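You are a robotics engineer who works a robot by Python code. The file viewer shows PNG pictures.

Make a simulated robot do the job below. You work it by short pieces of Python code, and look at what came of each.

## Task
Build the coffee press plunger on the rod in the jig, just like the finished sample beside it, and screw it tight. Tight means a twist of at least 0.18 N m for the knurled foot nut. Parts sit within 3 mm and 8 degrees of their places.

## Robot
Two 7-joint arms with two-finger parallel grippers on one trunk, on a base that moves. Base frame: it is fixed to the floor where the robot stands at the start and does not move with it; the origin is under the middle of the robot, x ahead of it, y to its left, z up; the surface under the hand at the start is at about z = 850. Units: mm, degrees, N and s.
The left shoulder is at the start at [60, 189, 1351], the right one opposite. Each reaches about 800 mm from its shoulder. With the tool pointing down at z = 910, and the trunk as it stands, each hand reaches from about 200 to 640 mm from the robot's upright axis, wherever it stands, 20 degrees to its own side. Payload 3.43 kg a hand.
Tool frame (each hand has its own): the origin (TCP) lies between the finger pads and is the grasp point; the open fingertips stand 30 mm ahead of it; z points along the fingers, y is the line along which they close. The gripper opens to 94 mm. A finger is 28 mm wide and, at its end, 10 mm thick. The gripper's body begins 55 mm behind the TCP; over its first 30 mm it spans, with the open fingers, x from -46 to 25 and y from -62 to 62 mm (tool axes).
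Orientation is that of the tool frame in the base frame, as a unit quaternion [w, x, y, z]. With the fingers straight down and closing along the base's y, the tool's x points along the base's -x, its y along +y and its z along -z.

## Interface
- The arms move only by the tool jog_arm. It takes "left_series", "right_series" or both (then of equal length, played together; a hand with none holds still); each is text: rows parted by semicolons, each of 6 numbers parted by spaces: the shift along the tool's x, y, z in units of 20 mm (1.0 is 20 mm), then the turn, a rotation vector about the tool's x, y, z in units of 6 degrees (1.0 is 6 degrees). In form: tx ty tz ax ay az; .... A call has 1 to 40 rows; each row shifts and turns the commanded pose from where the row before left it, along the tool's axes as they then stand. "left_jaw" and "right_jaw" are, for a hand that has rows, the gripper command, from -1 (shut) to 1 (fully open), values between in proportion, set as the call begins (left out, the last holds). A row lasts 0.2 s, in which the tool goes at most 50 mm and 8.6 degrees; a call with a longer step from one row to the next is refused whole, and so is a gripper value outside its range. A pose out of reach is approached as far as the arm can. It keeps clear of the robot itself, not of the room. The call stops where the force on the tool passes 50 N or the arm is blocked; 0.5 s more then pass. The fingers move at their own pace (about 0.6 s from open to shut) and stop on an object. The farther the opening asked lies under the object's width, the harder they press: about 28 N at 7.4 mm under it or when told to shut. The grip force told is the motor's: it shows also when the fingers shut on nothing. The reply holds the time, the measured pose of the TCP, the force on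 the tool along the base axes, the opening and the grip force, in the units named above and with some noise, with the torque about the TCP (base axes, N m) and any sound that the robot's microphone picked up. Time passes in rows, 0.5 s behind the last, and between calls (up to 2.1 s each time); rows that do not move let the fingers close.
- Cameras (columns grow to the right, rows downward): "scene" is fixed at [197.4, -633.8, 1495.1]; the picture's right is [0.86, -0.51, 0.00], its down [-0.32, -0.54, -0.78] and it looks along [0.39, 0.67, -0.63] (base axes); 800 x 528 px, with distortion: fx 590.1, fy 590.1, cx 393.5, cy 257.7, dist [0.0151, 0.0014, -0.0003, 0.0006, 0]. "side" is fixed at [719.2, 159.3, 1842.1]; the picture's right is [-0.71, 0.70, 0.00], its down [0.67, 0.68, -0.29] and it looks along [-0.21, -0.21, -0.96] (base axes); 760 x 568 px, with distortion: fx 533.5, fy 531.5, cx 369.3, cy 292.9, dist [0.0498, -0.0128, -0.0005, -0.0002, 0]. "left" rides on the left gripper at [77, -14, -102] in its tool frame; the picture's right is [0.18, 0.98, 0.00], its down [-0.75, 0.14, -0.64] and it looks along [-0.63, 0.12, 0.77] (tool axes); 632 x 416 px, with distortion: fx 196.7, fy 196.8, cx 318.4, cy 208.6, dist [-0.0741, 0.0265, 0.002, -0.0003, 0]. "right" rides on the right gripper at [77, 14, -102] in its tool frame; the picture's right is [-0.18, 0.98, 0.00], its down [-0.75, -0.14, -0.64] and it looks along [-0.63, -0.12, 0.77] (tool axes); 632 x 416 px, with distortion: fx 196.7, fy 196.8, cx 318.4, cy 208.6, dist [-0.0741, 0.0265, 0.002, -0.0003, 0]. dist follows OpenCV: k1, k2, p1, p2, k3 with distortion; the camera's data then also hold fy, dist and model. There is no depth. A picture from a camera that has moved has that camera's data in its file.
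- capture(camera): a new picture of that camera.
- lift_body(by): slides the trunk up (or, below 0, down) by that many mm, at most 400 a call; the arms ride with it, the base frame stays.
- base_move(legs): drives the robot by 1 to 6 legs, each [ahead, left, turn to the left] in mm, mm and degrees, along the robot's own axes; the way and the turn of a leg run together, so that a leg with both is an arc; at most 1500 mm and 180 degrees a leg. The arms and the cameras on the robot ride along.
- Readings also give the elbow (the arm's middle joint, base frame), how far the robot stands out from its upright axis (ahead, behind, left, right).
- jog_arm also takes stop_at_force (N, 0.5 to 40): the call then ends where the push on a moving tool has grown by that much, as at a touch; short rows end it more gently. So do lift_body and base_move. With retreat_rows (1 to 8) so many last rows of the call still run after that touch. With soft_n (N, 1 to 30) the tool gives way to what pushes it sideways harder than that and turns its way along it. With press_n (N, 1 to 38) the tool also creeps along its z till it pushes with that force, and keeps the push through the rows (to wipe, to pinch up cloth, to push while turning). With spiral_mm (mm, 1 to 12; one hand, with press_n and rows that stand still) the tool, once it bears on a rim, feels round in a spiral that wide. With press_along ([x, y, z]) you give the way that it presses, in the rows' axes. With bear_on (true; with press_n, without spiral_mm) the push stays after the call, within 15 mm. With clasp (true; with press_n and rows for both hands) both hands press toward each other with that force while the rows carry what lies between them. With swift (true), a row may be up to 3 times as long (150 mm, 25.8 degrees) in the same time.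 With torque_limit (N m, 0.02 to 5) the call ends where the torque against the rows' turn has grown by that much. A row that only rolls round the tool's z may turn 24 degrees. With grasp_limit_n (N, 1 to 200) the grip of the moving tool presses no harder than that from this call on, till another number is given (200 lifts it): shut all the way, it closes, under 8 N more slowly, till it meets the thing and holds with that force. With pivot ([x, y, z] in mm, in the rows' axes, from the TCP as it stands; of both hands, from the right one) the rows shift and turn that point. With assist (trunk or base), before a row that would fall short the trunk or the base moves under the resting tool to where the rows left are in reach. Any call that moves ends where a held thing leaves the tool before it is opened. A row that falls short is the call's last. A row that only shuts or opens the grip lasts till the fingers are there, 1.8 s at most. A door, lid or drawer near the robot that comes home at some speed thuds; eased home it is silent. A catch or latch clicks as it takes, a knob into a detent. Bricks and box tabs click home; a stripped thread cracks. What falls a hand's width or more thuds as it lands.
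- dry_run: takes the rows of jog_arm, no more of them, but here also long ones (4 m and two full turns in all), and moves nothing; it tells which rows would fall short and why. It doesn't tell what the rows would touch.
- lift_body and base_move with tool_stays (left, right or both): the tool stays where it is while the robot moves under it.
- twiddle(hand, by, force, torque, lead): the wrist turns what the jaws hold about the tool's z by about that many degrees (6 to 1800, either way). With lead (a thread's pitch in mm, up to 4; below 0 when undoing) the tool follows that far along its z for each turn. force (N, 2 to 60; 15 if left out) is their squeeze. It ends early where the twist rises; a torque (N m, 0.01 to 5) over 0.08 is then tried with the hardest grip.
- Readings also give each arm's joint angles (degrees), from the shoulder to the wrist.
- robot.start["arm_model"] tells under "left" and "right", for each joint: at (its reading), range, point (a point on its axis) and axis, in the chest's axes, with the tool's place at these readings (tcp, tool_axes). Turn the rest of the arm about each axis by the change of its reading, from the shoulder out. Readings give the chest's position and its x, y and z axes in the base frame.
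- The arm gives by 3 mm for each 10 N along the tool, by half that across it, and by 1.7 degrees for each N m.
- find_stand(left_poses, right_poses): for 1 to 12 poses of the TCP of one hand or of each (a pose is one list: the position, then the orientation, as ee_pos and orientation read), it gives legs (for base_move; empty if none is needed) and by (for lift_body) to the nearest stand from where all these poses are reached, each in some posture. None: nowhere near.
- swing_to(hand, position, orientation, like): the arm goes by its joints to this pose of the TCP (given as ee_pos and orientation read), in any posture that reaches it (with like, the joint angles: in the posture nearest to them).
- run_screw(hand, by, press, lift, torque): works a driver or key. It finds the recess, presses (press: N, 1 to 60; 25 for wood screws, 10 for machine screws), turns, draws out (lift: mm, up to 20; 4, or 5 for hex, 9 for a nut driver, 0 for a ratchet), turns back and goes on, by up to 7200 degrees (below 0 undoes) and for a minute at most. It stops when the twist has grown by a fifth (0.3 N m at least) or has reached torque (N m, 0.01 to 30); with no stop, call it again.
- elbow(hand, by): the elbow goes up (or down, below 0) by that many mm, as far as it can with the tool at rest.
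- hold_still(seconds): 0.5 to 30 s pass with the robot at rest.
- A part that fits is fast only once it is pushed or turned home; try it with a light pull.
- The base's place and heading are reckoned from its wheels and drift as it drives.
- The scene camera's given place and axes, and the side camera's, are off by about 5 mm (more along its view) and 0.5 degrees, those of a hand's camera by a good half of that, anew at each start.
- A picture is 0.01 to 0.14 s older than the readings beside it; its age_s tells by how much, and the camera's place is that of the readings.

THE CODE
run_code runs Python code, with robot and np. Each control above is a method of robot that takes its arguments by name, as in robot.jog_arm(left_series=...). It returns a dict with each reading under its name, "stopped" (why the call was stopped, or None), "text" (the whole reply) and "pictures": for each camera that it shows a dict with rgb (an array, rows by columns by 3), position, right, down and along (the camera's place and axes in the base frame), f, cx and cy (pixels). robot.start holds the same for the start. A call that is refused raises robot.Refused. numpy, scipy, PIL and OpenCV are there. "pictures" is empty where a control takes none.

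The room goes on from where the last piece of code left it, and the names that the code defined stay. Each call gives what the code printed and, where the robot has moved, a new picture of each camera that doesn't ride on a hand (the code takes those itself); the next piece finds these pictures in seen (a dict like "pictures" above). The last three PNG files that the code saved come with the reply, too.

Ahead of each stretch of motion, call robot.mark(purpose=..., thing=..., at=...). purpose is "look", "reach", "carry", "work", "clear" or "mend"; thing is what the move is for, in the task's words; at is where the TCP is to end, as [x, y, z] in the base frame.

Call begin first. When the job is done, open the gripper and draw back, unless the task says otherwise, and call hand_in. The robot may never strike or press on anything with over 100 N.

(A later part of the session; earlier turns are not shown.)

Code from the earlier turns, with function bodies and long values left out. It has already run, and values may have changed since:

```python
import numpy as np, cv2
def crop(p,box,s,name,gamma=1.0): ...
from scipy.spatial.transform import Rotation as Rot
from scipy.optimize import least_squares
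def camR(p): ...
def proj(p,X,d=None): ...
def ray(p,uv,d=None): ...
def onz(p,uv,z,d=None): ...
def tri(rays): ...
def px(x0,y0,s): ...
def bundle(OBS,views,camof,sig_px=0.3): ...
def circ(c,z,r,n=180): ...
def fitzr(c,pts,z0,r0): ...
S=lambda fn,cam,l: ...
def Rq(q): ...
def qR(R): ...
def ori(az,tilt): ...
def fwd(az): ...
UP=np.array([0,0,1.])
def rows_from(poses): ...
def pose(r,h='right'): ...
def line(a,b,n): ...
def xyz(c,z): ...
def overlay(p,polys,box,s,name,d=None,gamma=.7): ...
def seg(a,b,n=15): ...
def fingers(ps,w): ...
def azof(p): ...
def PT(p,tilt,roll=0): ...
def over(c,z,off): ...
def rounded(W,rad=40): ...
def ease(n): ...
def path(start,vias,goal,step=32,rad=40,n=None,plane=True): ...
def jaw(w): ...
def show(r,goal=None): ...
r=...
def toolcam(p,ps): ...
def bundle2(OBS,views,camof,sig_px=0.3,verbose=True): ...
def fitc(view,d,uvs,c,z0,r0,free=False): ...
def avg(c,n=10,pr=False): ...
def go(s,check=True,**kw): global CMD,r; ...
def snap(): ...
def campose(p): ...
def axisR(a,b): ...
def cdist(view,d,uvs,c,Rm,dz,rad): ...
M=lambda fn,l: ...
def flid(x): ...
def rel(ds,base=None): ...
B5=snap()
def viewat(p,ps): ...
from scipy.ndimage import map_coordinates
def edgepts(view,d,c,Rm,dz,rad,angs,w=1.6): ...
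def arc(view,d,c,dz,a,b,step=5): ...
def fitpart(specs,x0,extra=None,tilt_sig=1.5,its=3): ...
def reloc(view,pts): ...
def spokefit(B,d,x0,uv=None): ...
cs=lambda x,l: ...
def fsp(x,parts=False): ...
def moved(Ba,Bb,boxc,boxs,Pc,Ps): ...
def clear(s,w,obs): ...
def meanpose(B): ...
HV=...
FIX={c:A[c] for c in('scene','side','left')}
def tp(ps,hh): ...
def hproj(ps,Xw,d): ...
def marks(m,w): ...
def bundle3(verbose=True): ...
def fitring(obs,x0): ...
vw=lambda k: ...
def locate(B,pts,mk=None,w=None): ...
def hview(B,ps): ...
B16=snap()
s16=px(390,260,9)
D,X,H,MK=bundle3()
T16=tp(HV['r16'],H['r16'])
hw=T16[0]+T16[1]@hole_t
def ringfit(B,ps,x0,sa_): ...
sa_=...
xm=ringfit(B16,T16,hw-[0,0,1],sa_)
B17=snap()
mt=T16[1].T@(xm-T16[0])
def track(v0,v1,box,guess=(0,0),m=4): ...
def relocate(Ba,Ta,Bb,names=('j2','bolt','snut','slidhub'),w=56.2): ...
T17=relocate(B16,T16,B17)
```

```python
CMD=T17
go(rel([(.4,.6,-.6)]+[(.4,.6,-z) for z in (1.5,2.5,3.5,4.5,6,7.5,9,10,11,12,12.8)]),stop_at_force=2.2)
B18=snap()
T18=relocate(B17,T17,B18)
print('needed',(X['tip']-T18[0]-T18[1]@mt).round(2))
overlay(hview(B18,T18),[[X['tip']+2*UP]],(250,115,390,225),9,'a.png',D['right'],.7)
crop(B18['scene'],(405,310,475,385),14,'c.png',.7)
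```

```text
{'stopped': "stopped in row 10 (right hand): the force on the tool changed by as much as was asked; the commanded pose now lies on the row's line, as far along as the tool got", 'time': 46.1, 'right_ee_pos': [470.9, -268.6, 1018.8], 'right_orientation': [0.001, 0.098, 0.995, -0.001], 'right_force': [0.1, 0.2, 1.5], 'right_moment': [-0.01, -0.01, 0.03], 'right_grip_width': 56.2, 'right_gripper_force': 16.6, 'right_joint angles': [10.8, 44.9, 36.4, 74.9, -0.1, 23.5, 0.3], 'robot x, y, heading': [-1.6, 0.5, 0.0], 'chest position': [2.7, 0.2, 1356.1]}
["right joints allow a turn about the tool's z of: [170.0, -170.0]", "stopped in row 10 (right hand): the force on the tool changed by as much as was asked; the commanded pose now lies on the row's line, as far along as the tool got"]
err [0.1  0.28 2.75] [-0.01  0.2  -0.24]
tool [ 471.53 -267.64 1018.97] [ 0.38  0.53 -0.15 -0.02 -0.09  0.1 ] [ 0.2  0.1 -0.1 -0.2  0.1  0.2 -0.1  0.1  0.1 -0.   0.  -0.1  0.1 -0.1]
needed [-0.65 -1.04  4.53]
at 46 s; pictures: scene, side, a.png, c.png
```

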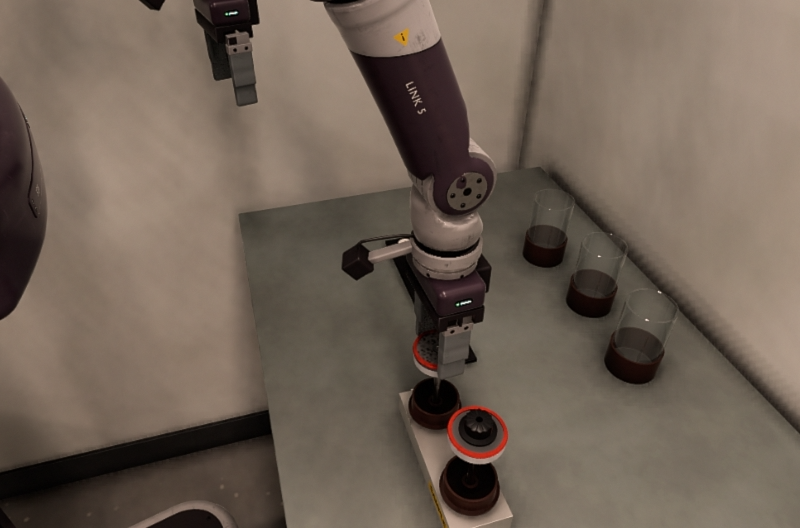

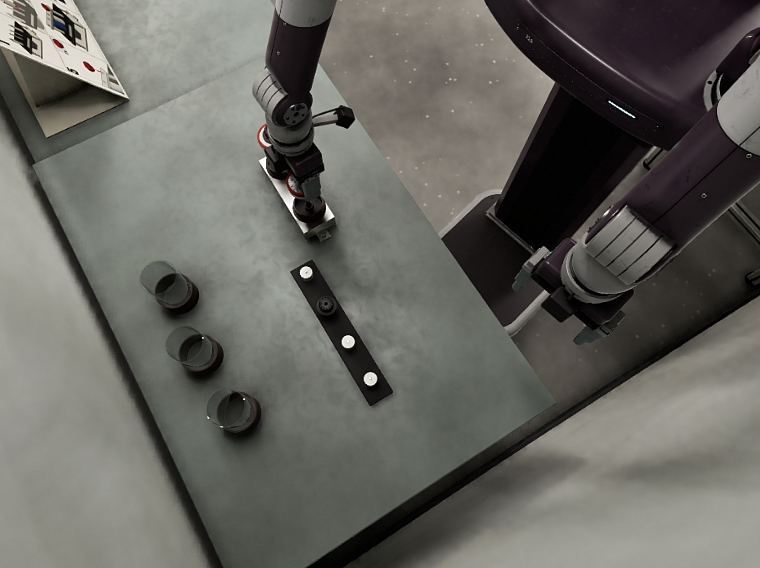

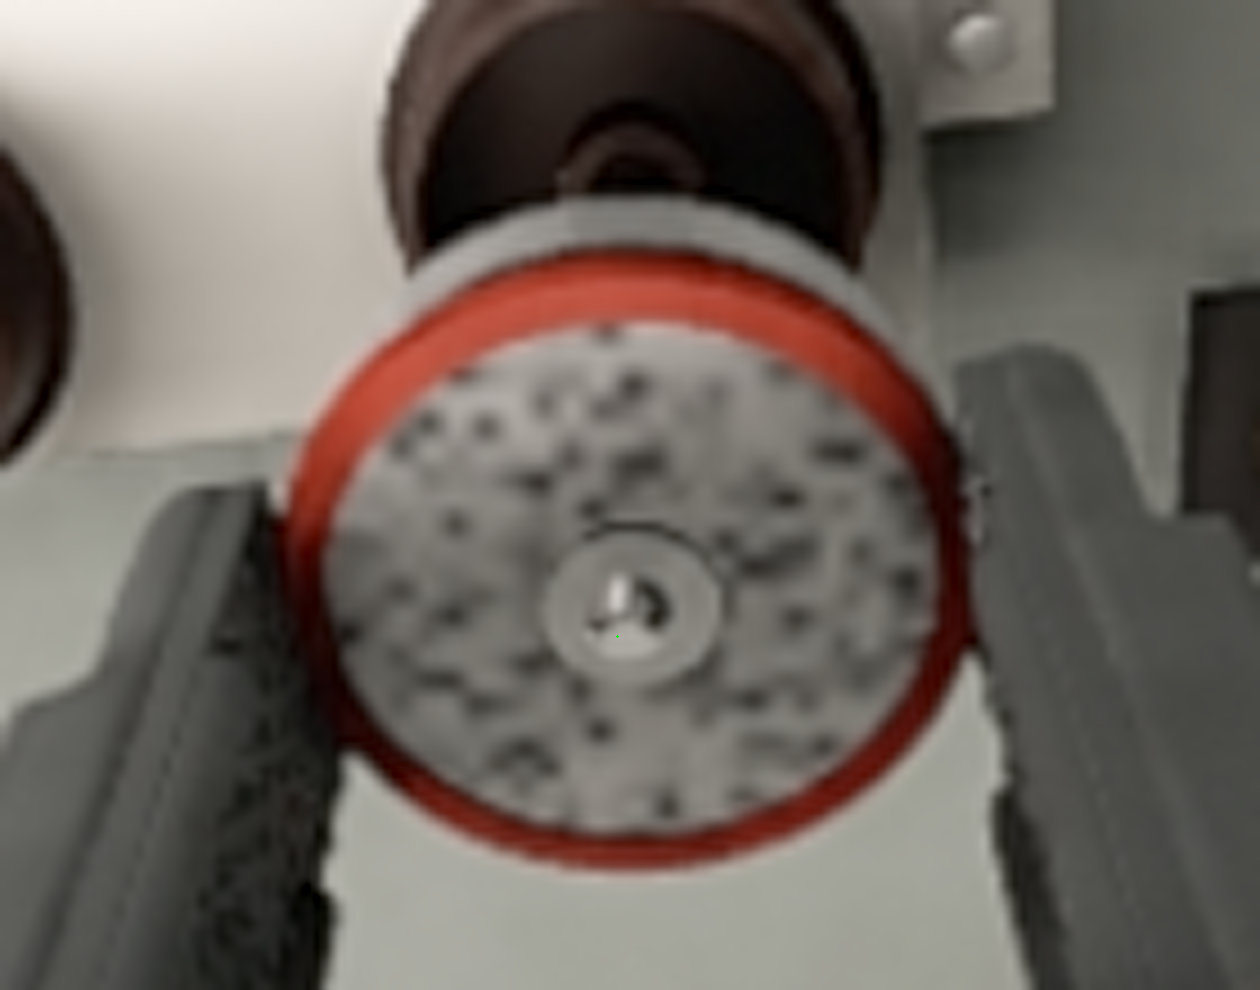

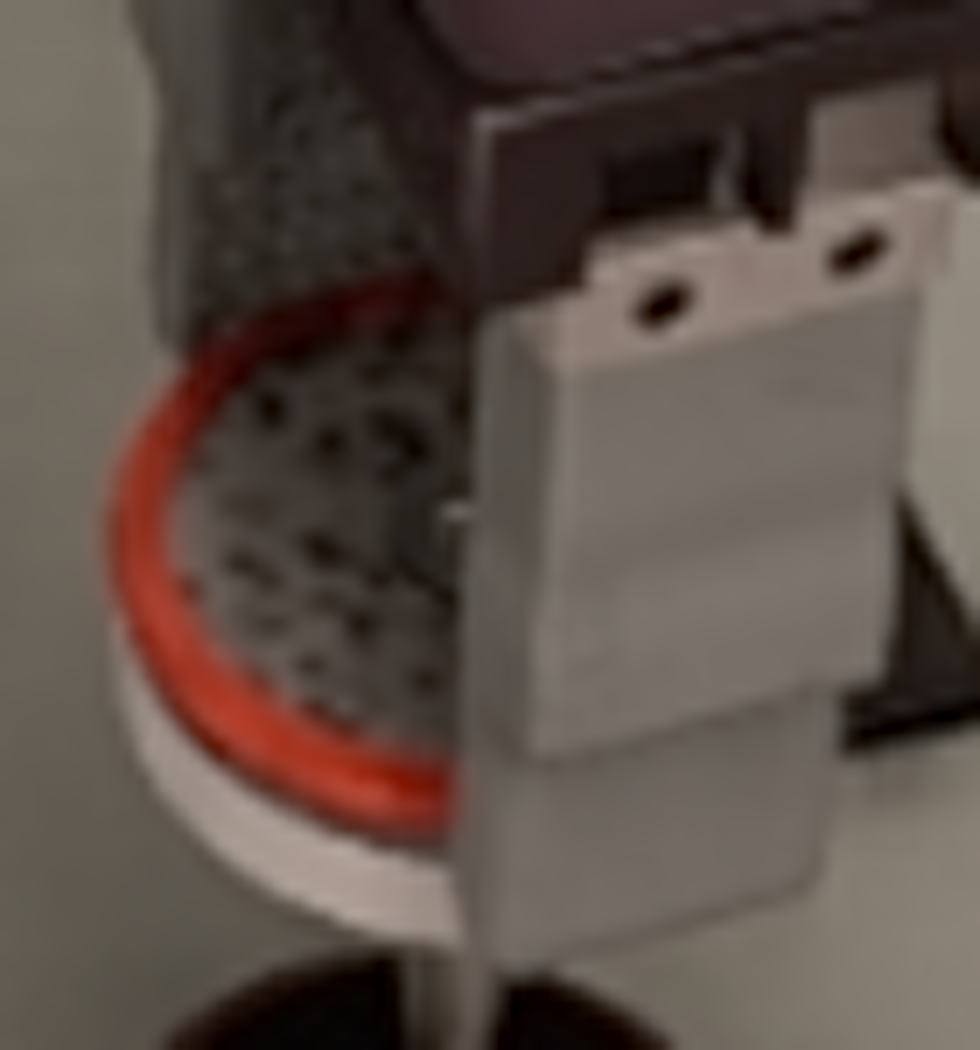

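```python
CMD=T18
robot.mark(purpose='clear',thing='mesh disc',at=(CMD[0]+22*UP).round(1).tolist())
go(rel([(0,0,0),(0,0,3),(1,1,11),(4,5,22)]),right_jaw=jaw(70))
B19=snap()
g=PT(xyz(X['nut'],934),0); gg=PT(xyz(X['nut'],909),0)
CMD=meanpose(B19)
s=path(CMD,[g[0]+[-50,-75,100],g[0]+[0,0,35]],g,step=32,rad=35)
obs=[(X['tip'],31,993),(X['tip'],3,1000),(X['snut'],30.5,1009),(X['nut'],19,890)]
print([q[0].round().tolist() for q in s],clear(s,46,obs),clear(s,70,obs))
t=robot.dry_run(right_series=rows_from(s+line(g,gg,2)))['text']; print(t)
overlay(hview(B19,CMD),[[X['tip']+2*UP],circ(X['tip'],990.3,30,60)],(250,105,390,215),9,'a.png',D['right'],.7)
if t.startswith('every') and clear(s,46,obs).min()>6:
    robot.mark(purpose='reach',thing='knurled foot nut',at=gg[0].round(1).tolist())
    go(s,right_jaw=jaw(44))
    B20=snap(); ps=meanpose(B20); Nx=X['nut']
    overlay(hview(B20,ps),[circ(Nx,876.5,18.7,60),[Nx]]+fingers(ps,44),(250,105,390,215),9,'b.png',D['right'],.5)
    overlay(B20['scene'],[circ(X['tip'],990.3,30,60),circ(X['snut'],990.3,30,60),marks(MK,44)@ps[1].T+ps[0]],(390,230,520,470),6,'c.png',D['scene'],.7)
```

```text
{'stopped': None, 'time': 47.3, 'right_ee_pos': [471.3, -263.0, 1041.2], 'right_orientation': [0.001, 0.097, 0.995, -0.002], 'right_force': [-0.3, 1.1, -0.5], 'right_moment': [-0.01, 0.03, -0.01], 'right_grip_width': 69.8, 'right_gripper_force': 0.0, 'right_joint angles': [10.2, 41.4, 36.0, 77.1, -0.1, 25.2, 1.0], 'robot x, y, heading': [-1.6, 0.5, 0.0], 'chest position': [2.6, 0.4, 1356.0]}
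["right joints allow a turn about the tool's z of: [170.0, -170.0]"]
err [-4.23 -0.36  0.23] [-0.08  0.17 -0.08]
[[472.0, -263.0, 1041.0], [476.0, -256.0, 1040.0], [487.0, -242.0, 1039.0], [502.0, -221.0, 1037.0], [519.0, -197.0, 1035.0], [535.0, -175.0, 1028.0], [549.0, -154.0, 1015.0], [562.0, -134.0, 998.0], [575.0, -115.0, 981.0], [583.0, -102.0, 959.0], [584.0, -101.0, 942.0], [584.0, -101.0, 934.0]] [13.8  8.7 54.2 14.6] [13.2  8.6 42.2 21.3]
every row is in reach
{'stopped': None, 'time': 50.6, 'right_ee_pos': [586.4, -103.0, 937.1], 'right_orientation': [0.003, -0.08, 0.997, 0.0], 'right_force': [0.0, 0.0, 0.2], 'right_moment': [-0.05, -0.01, 0.0], 'right_grip_width': 45.1, 'right_gripper_force': 0.0, 'right_joint angles': [-9.2, 87.0, 12.3, 34.4, 0.2, 45.9, -0.1], 'robot x, y, heading': [-1.6, 0.5, 0.0], 'chest position': [3.2, 0.5, 1355.8]}
["right joints allow a turn about the tool's z of: [170.0, -170.0]"]
err [ 2.31 -2.13  3.1 ] [ 0.03 -0.34 -0.31]
at 51 s; pictures: scene, side, a.png, b.png, c.png
```

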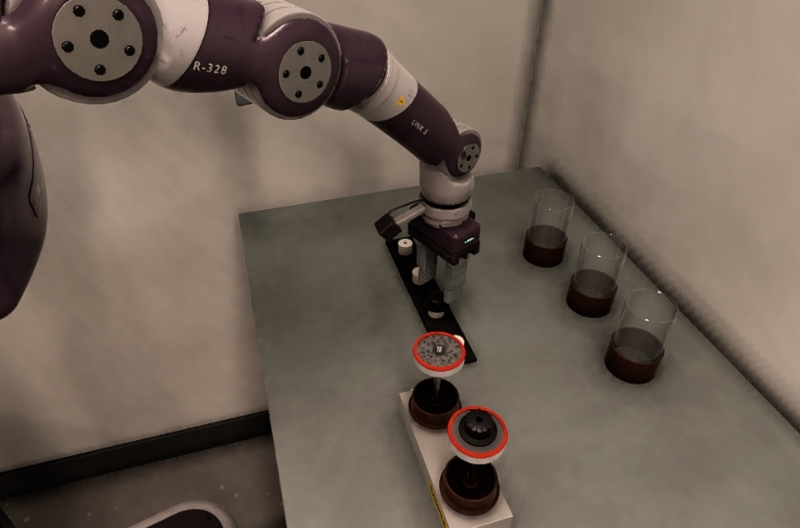

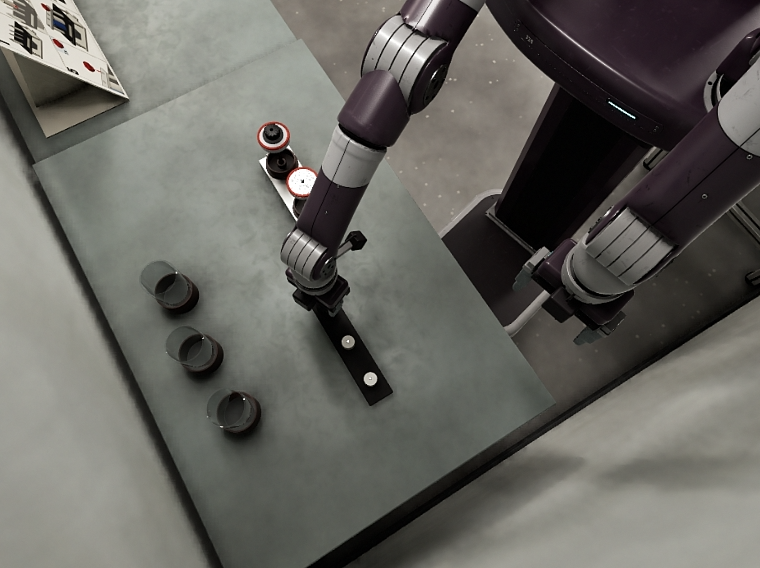

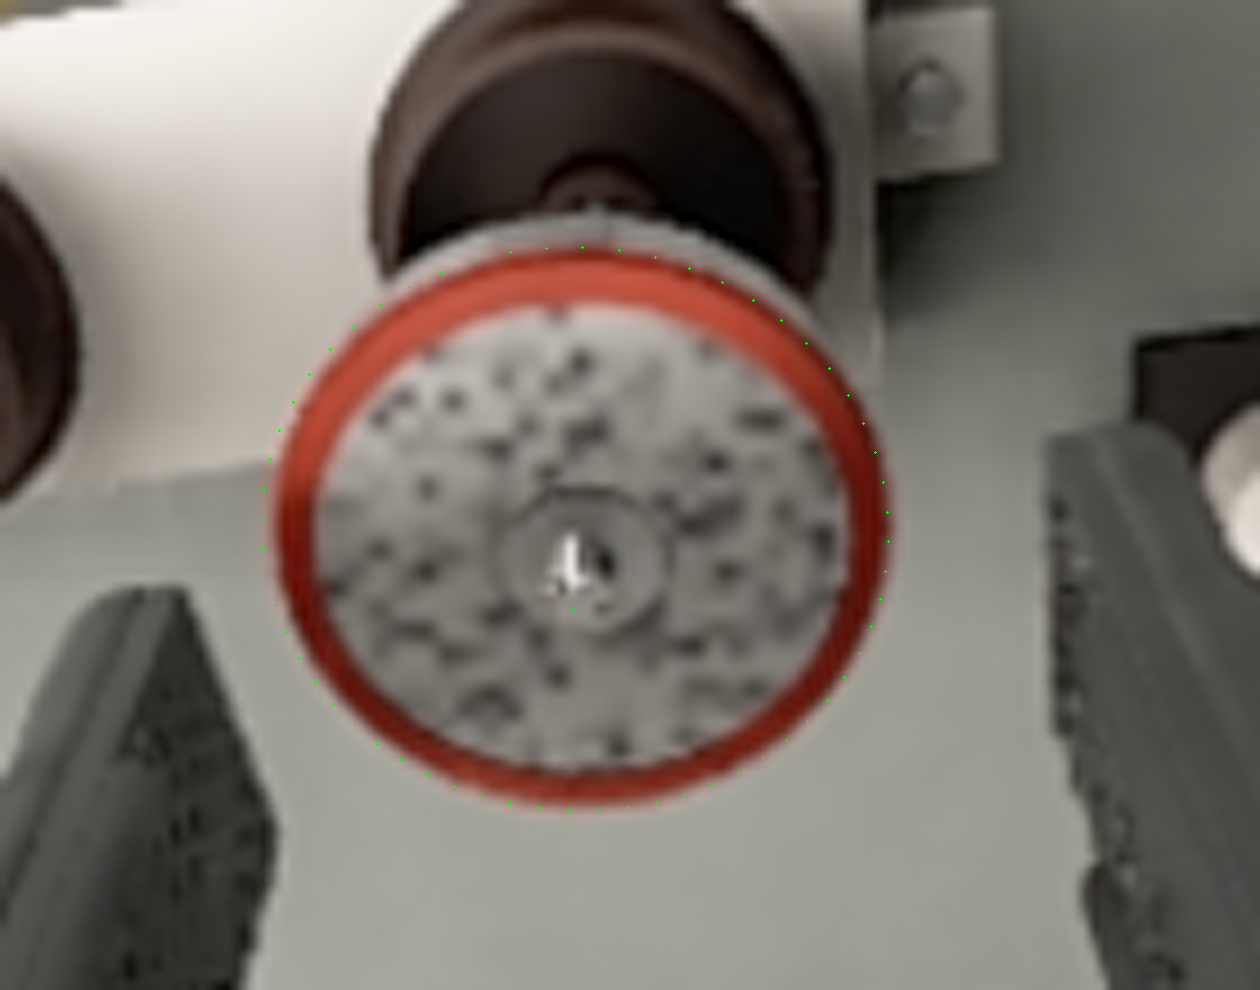

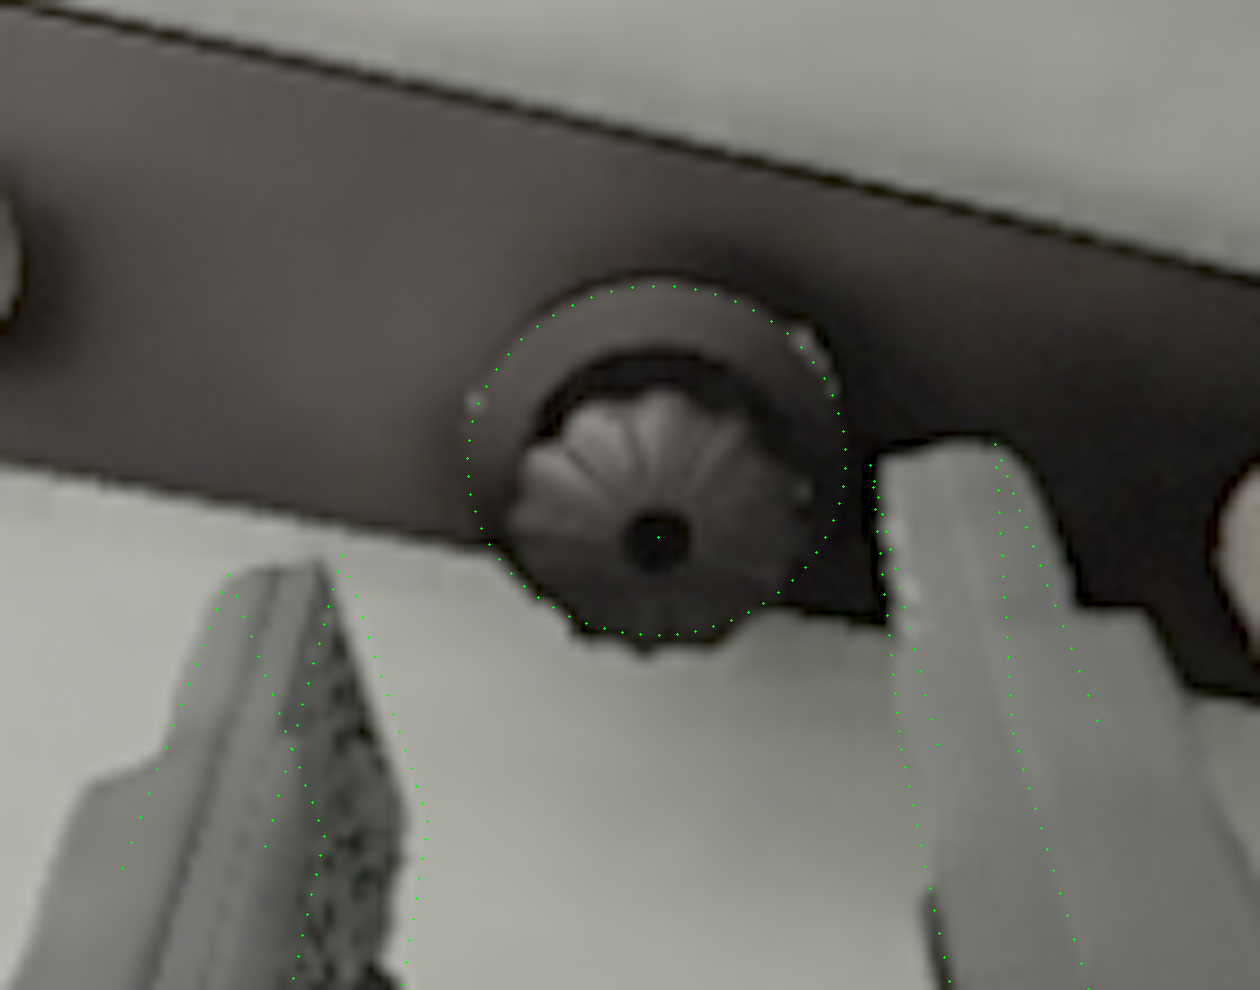

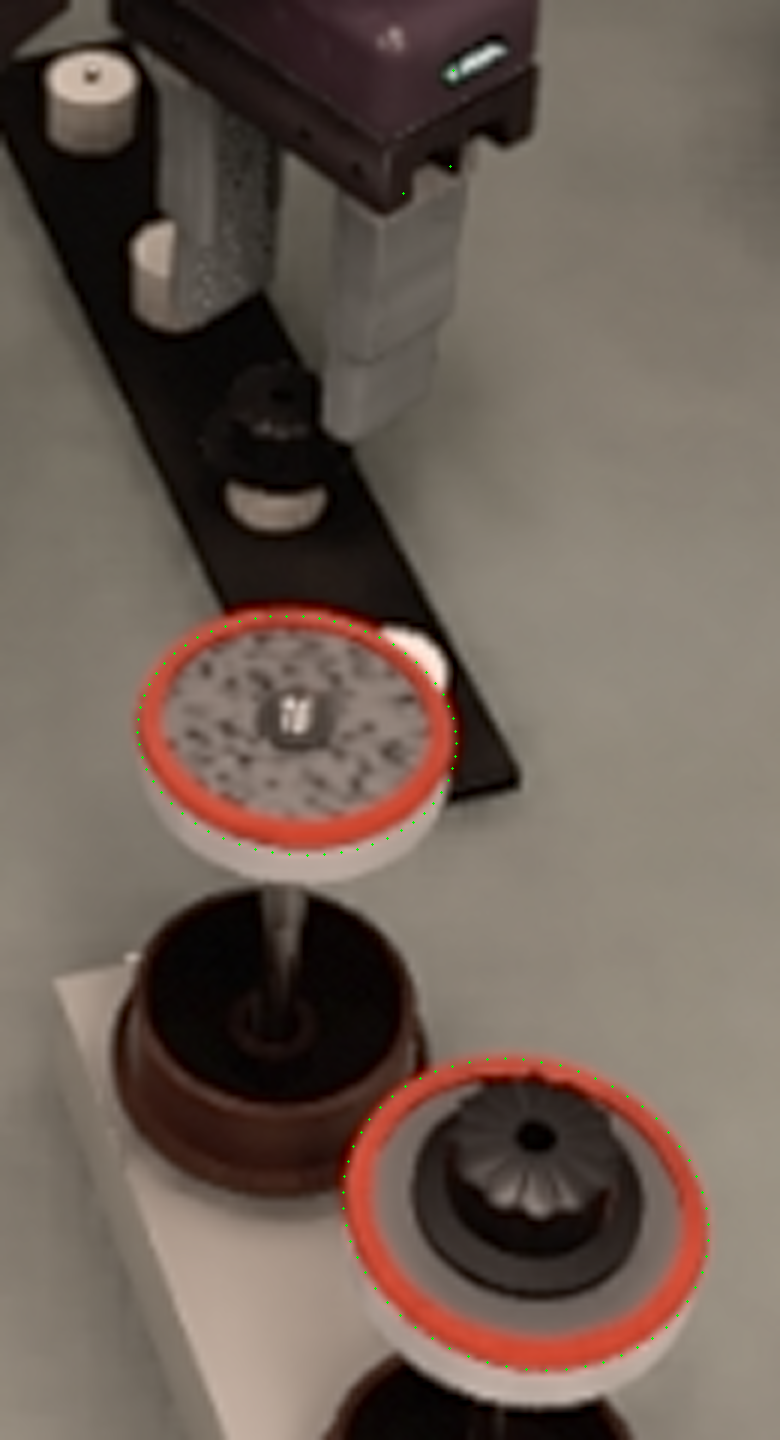

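```python
h20=px(250,105,9); s20=px(390,230,6)
def locate2(B,pts,led=None):
    ps0=meanpose(B)
    def f(hh):
        ps=tp(ps0,hh); r=[hh/[1,1,1,.2,.2,.2]]+[(hproj(ps,Xw,D['right'])[0]-uv)/.3 for Xw,uv in pts]
        if led is not None: r.append((proj(FIX['scene'],ps[1]@MK[:3]+ps[0],D['scene'])-led).ravel()/.2)
        return np.concatenate(r)
    s=least_squares(f,np.zeros(6)); ps=tp(ps0,s.x); print('tool',ps[0].round(2),s.x.round(2),(s.fun[6:]*.3).round(1),'z axis',ps[1][:,2].round(4)); return ps
T20=locate2(B20,[(X['nut'],h20(657,541))],s20(453,73))
g=PT(xyz(X['nut'],909.5)+[0,.2,0],0)
go(path(T20,[g[0]+14*UP],g,n=5))
B21=snap(); ps=meanpose(B21)
overlay(hview(B21,ps),[circ(Nx,876.5,18.7,60),seg((0,0,0),(0,0,30),7)@ps[1].T+ps[0]]+fingers(ps,45),(250,125,390,235),9,'b.png',D['right'],.5)
overlay(B21['scene'],[marks(MK,44)[:1]@ps[1].T+ps[0]]+fingers(ps,45),(400,230,490,330),10,'c.png',D['scene'],.6)
print(ps[1].T@(Nx-ps[0]))
```

```text
tool [ 586.32 -103.41  936.37] [-0.04 -0.02 -0.63  0.08  0.04  0.01] [ 0.1 -0.  -0.1 -0. ] z axis [ 0.0053  0.0039 -1.    ]
{'stopped': None, 'time': 52.1, 'right_ee_pos': [584.7, -98.9, 909.1], 'right_orientation': [-0.001, -0.084, 0.996, 0.0], 'right_force': [-0.1, 0.1, 0.0], 'right_moment': [0.0, 0.03, 0.04], 'right_grip_width': 45.1, 'right_gripper_force': 0.0, 'right_joint angles': [-9.7, 96.7, 6.8, 27.5, 0.1, 48.9, 0.0], 'robot x, y, heading': [-1.6, 0.5, 0.0], 'chest position': [3.2, 0.5, 1355.8]}
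["right joints allow a turn about the tool's z of: [170.0, -170.0]"]
err [ 0.61  1.77 -0.4 ] [-0.01  0.11  0.13]
[ 1.10495441 -2.15596592 18.93680209]
at 52 s; pictures: scene, side, b.png, c.png
```

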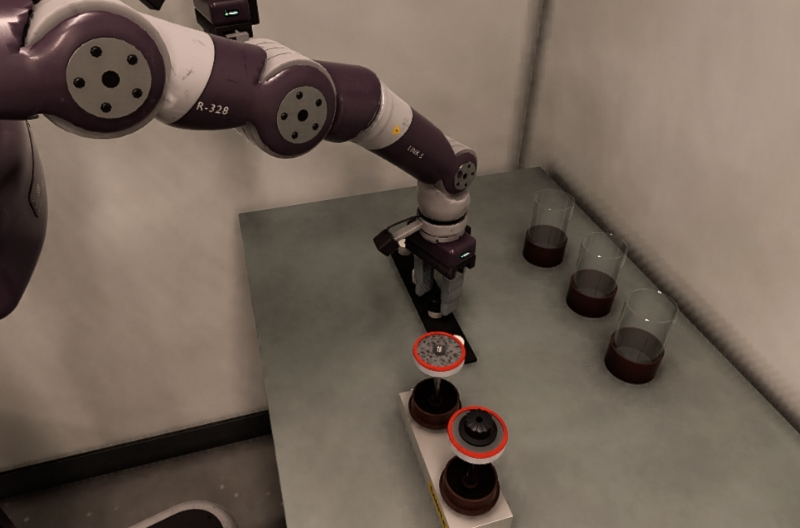

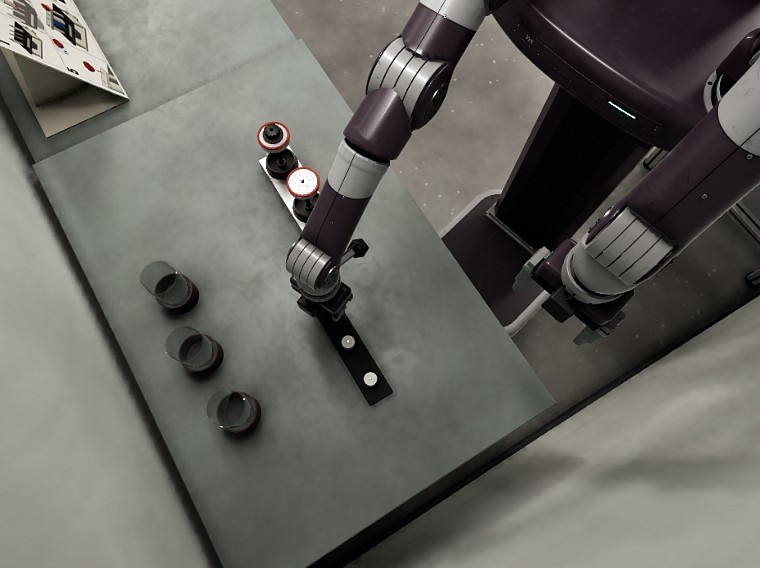

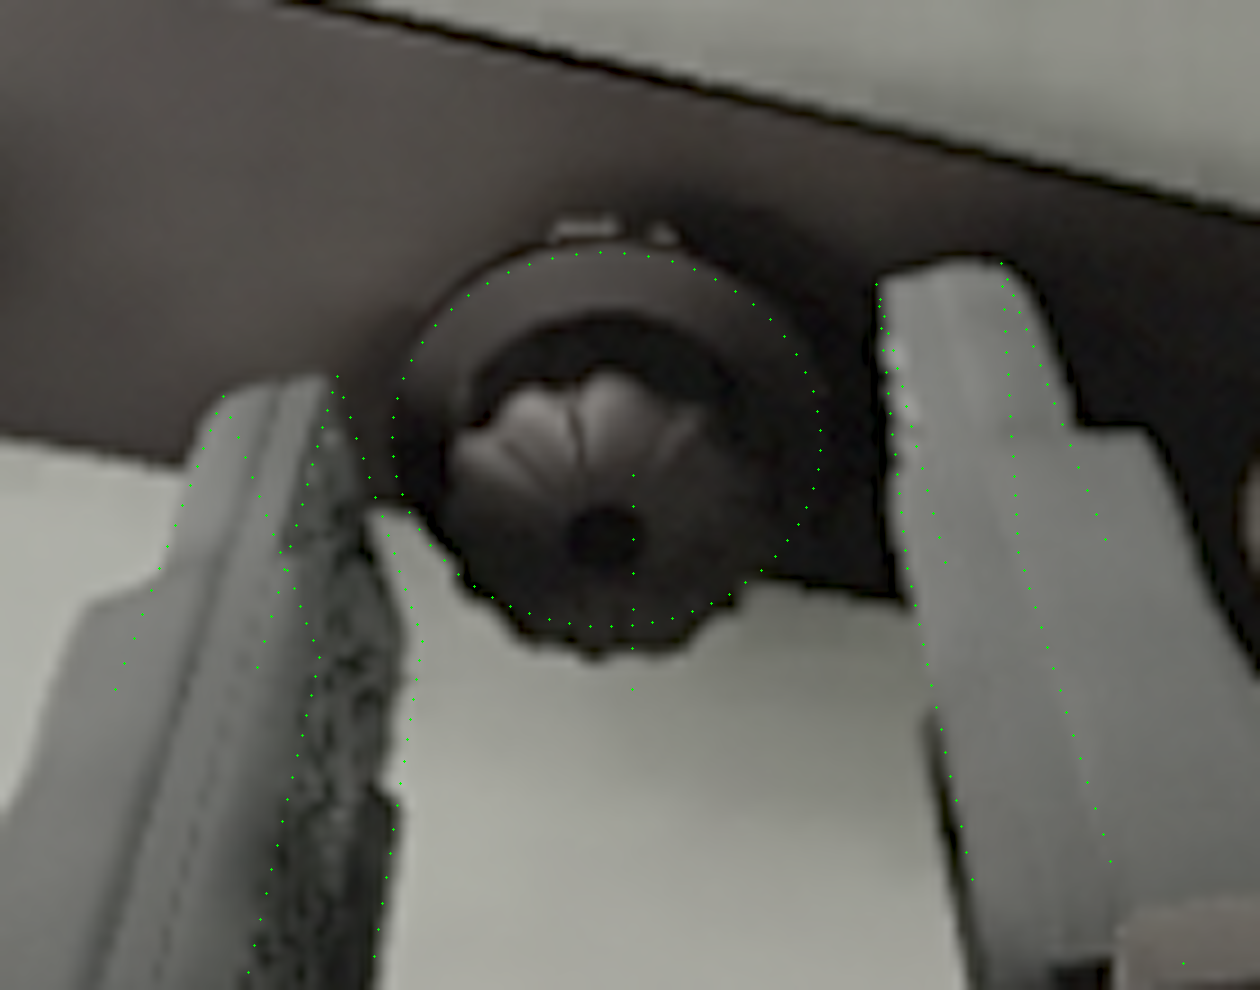

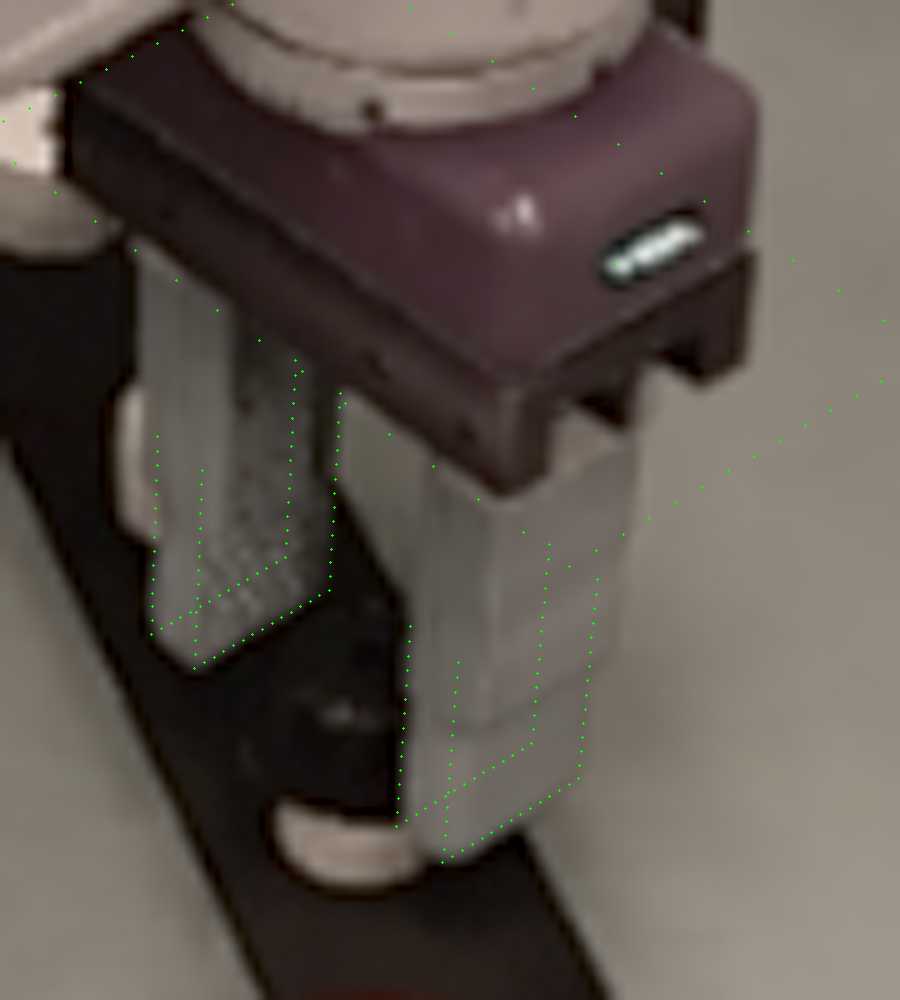

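```python
h21=px(250,125,9); s21=px(400,230,10)
T21=locate2(B21,[(X['nut'],h21(607,538))],s21(619,266))
nt=T21[1].T@(X['nut']-T21[0]); print(nt)
CMD=T21
go(rel([T21[1]@[nt[0]*.8,nt[1]*.55,0]]),right_jaw=jaw(38))
B22=snap(); ps=meanpose(B22)
u=np.array(h21(607,538))+track(B21['right'],B22['right'],(301,158,334,197),(2,1))
led=np.array(s21(619,266))+track(B21['scene'],B22['scene'],(452,246,473,264))
T22=locate2(B22,[(X['nut'],u)],led); print(T22[1].T@(X['nut']-T22[0]))
ps=T22
overlay(hview(B22,ps),[circ(Nx,876.5,18.7,60),seg((0,0,0),(0,0,30),7)@ps[1].T+ps[0]]+fingers(ps,r['right_grip_width']),(250,125,390,235),9,'b.png',D['right'],.5)
```

```text
tool [585.17 -98.86 908.81] [ 0.32 -0.28 -0.31  0.04  0.07  0.03] [ 0.  -0.1 -0.1  0. ] z axis [-0.0029  0.0014 -1.    ]
[ 1.35616389 -1.83936647 18.62849706]
{'stopped': None, 'time': 53.2, 'right_ee_pos': [584.8, -98.8, 909.4], 'right_orientation': [-0.002, -0.084, 0.996, 0.0], 'right_force': [0.7, -0.3, 0.2], 'right_moment': [-0.01, 0.04, 0.04], 'right_grip_width': 37.3, 'right_gripper_force': 0.1, 'right_joint angles': [-9.7, 97.0, 6.6, 27.4, 0.1, 49.2, -0.1], 'robot x, y, heading': [-1.6, 0.5, 0.0], 'chest position': [3.1, 0.5, 1355.8]}
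["right joints allow a turn about the tool's z of: [170.0, -170.0]"]
err [0.53 1.24 0.59] [-0.1   0.06  0.  ]
tool [584.66 -99.14 908.59] [-0.28 -0.05  0.02 -0.04  0.13  0.06] [-0.  -0.2 -0.1  0.1] z axis [-7.5e-03 -8.0e-04 -1.0e+00]
[ 0.71828293 -1.62210818 18.41832018]
at 53 s; pictures: scene, side, b.png
```

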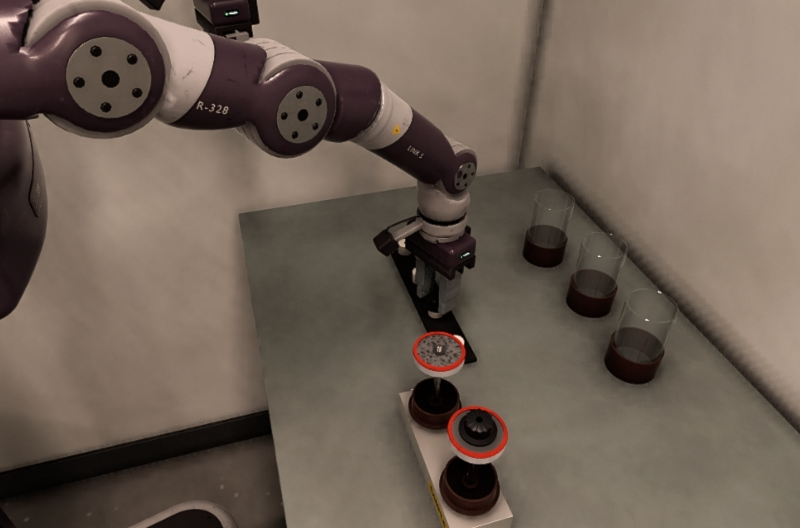

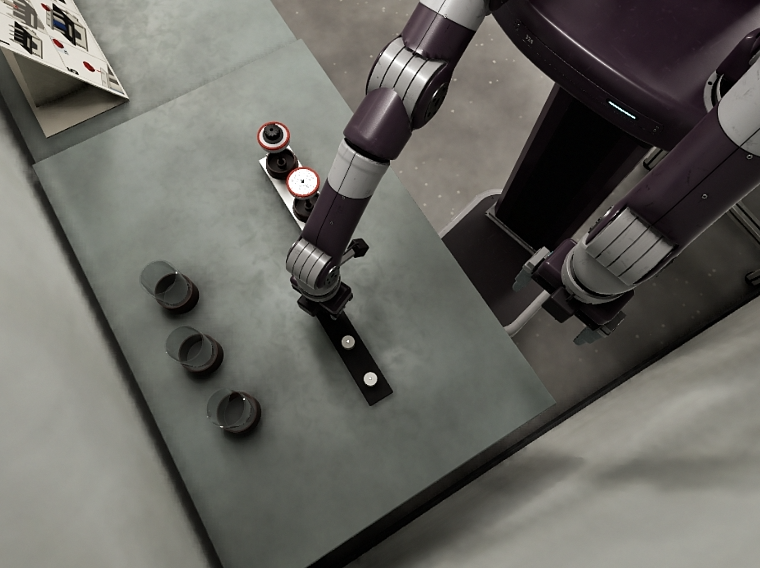

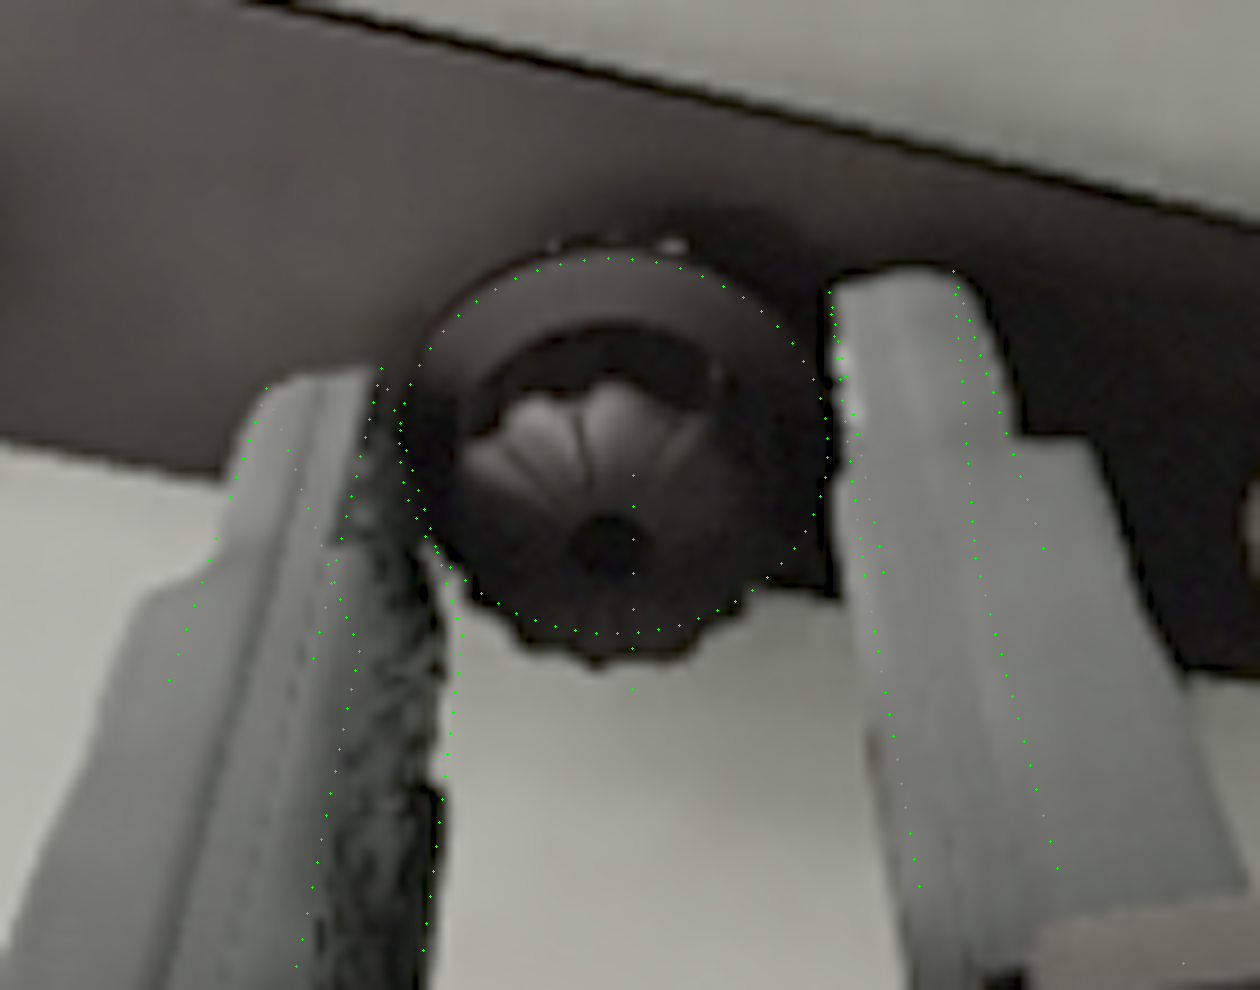

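```python
CMD=T22
d_=T22[1]@[.6,-.9,0]
go(rel([d_,d_]),check=False,right_jaw=-1,grasp_limit_n=22)
B23=snap(); ps=meanpose(B23)
overlay(hview(B23,ps),[circ([0,0],32.1,18.7,60)@ps[1].T+ps[0],[ps[1]@[0,0,18.4]+ps[0]]]+fingers(ps,r['right_grip_width']),(250,125,390,235),9,'b.png',D['right'],.5)
```

```text
{'stopped': None, 'time': 54.1, 'right_ee_pos': [583.5, -101.5, 908.2], 'right_orientation': [0.0, -0.085, 0.996, -0.001], 'right_force': [0.4, -0.1, 0.4], 'right_moment': [0.0, -0.02, 0.01], 'right_grip_width': 24.5, 'right_gripper_force': 22.4, 'right_joint angles': [-9.7, 95.7, 7.8, 28.4, -0.2, 48.1, 0.1], 'robot x, y, heading': [-1.6, 0.5, 0.0], 'chest position': [3.1, 0.5, 1355.8]}
["right joints allow a turn about the tool's z of: [170.0, -170.0]"]
err [-0.72 -1.37 -0.39] [-0.07 -0.44  0.02]
at 54 s; pictures: scene, side, b.png
```

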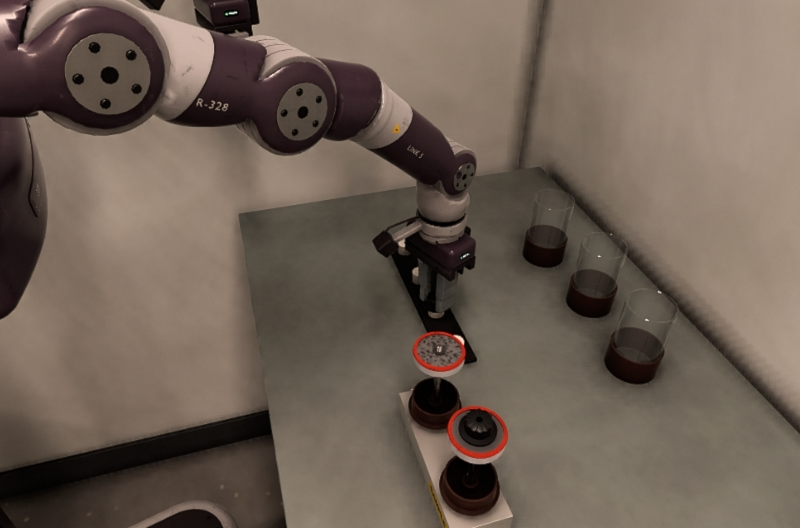

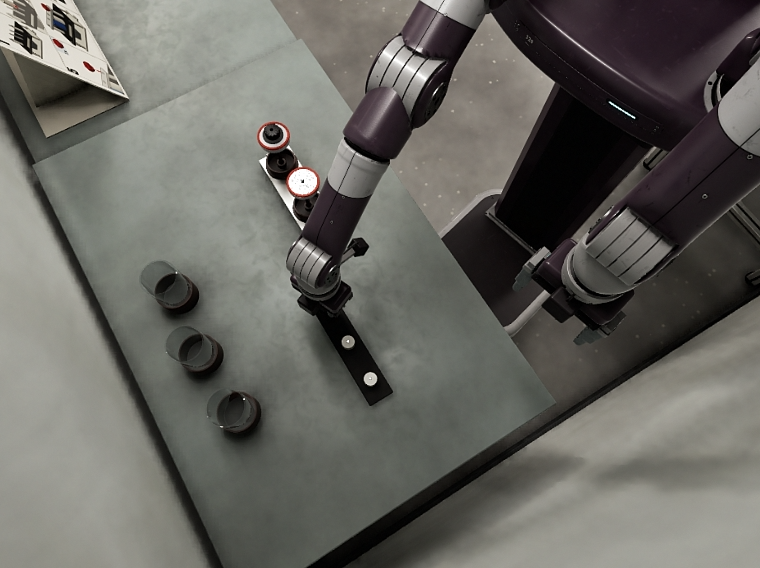

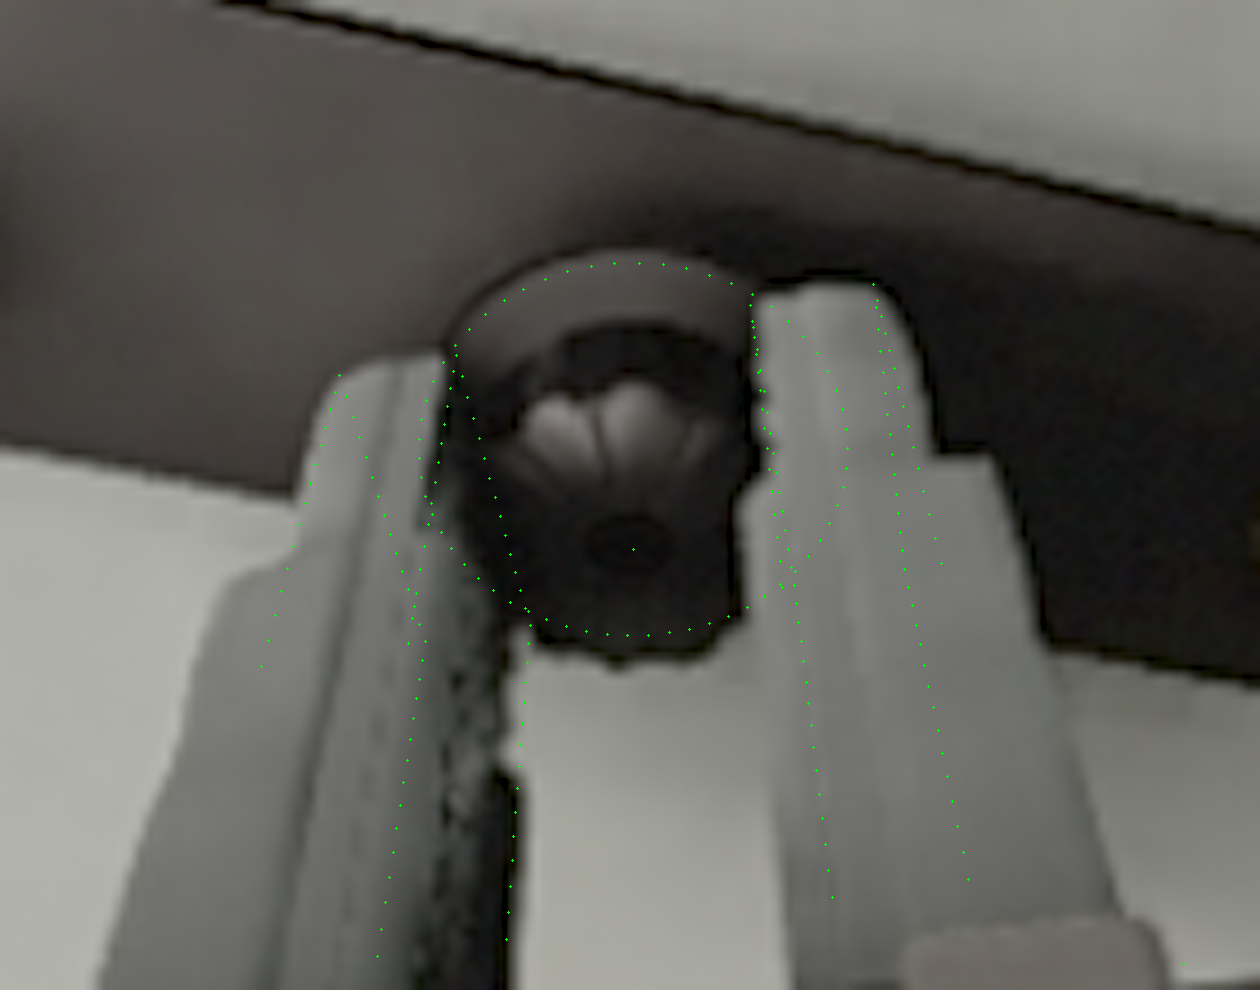

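```python
CMD=meanpose(B23)
up=(CMD[0]+14*UP,CMD[1])
g=PT(xyz(X['tip'],1045),0,-130)
s=[CMD,(CMD[0]+5*UP,CMD[1])]+path(up,[up[0]+35*UP,g[0]+[36,54,10],g[0]+14*UP],g,n=22,rad=35)
print(len(s),[q[0].round().tolist() for q in s], max(np.degrees(np.linalg.norm(Rot.from_matrix(a[1].T@b[1]).as_rotvec())) for a,b in zip(s[:-1],s[1:])))
robot.mark(purpose='carry',thing='knurled foot nut',at=xyz(X['tip'],1034).round(1).tolist())
go(s)
B24=snap(); ps=meanpose(B24); print(ps[0])
overlay(hview(B24,ps),[circ(X['tip'],990.5,30,40)]+[[X[n]] for n in('j1','j2','j3','bolt','snut','slidhub')],(200,20,480,250),5,'a.png',D['right'],.7)
overlay(hview(B24,ps),[circ(X['tip'],990.5,30,40)],(250,105,390,215),9,'b.png',D['right'],.6)
crop(B24['scene'],(390,260,500,390),9,'c.png',.6)
```

```text
25 [[583.0, -101.0, 909.0], [583.0, -101.0, 914.0], [583.0, -101.0, 923.0], [583.0, -101.0, 926.0], [583.0, -101.0, 931.0], [583.0, -101.0, 940.0], [582.0, -103.0, 950.0], [578.0, -109.0, 961.0], [572.0, -119.0, 972.0], [565.0, -129.0, 982.0], [557.0, -140.0, 991.0], [550.0, -150.0, 1000.0], [543.0, -161.0, 1009.0], [536.0, -172.0, 1018.0], [529.0, -182.0, 1027.0], [522.0, -193.0, 1036.0], [514.0, -204.0, 1044.0], [506.0, -216.0, 1051.0], [498.0, -229.0, 1055.0], [489.0, -242.0, 1057.0], [482.0, -253.0, 1057.0], [476.0, -262.0, 1057.0], [472.0, -268.0, 1054.0], [471.0, -269.0, 1048.0], [471.0, -269.0, 1045.0]] 6.585819280589718
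{'stopped': None, 'time': 59.8, 'right_ee_pos': [471.9, -267.7, 1044.0], 'right_orientation': [0.001, 0.861, -0.508, -0.003], 'right_force': [-0.5, -0.1, 0.1], 'right_moment': [-0.01, -0.02, 0.01], 'right_grip_width': 24.5, 'right_gripper_force': 22.6, 'right_joint angles': [11.0, 41.2, 35.7, 76.7, 0.3, 26.5, -130.3], 'robot x, y, heading': [-1.6, 0.5, 0.0], 'chest position': [3.9, 0.3, 1356.7]}
["right joints allow a turn about the tool's z of: [300.0, -40.0]"]
err [ 0.73  1.16 -1.  ] [0.08 0.35 0.03]
[ 472.59423652 -267.76972202 1044.13983879]
at 60 s; pictures: scene, side, a.png, b.png, c.png
```

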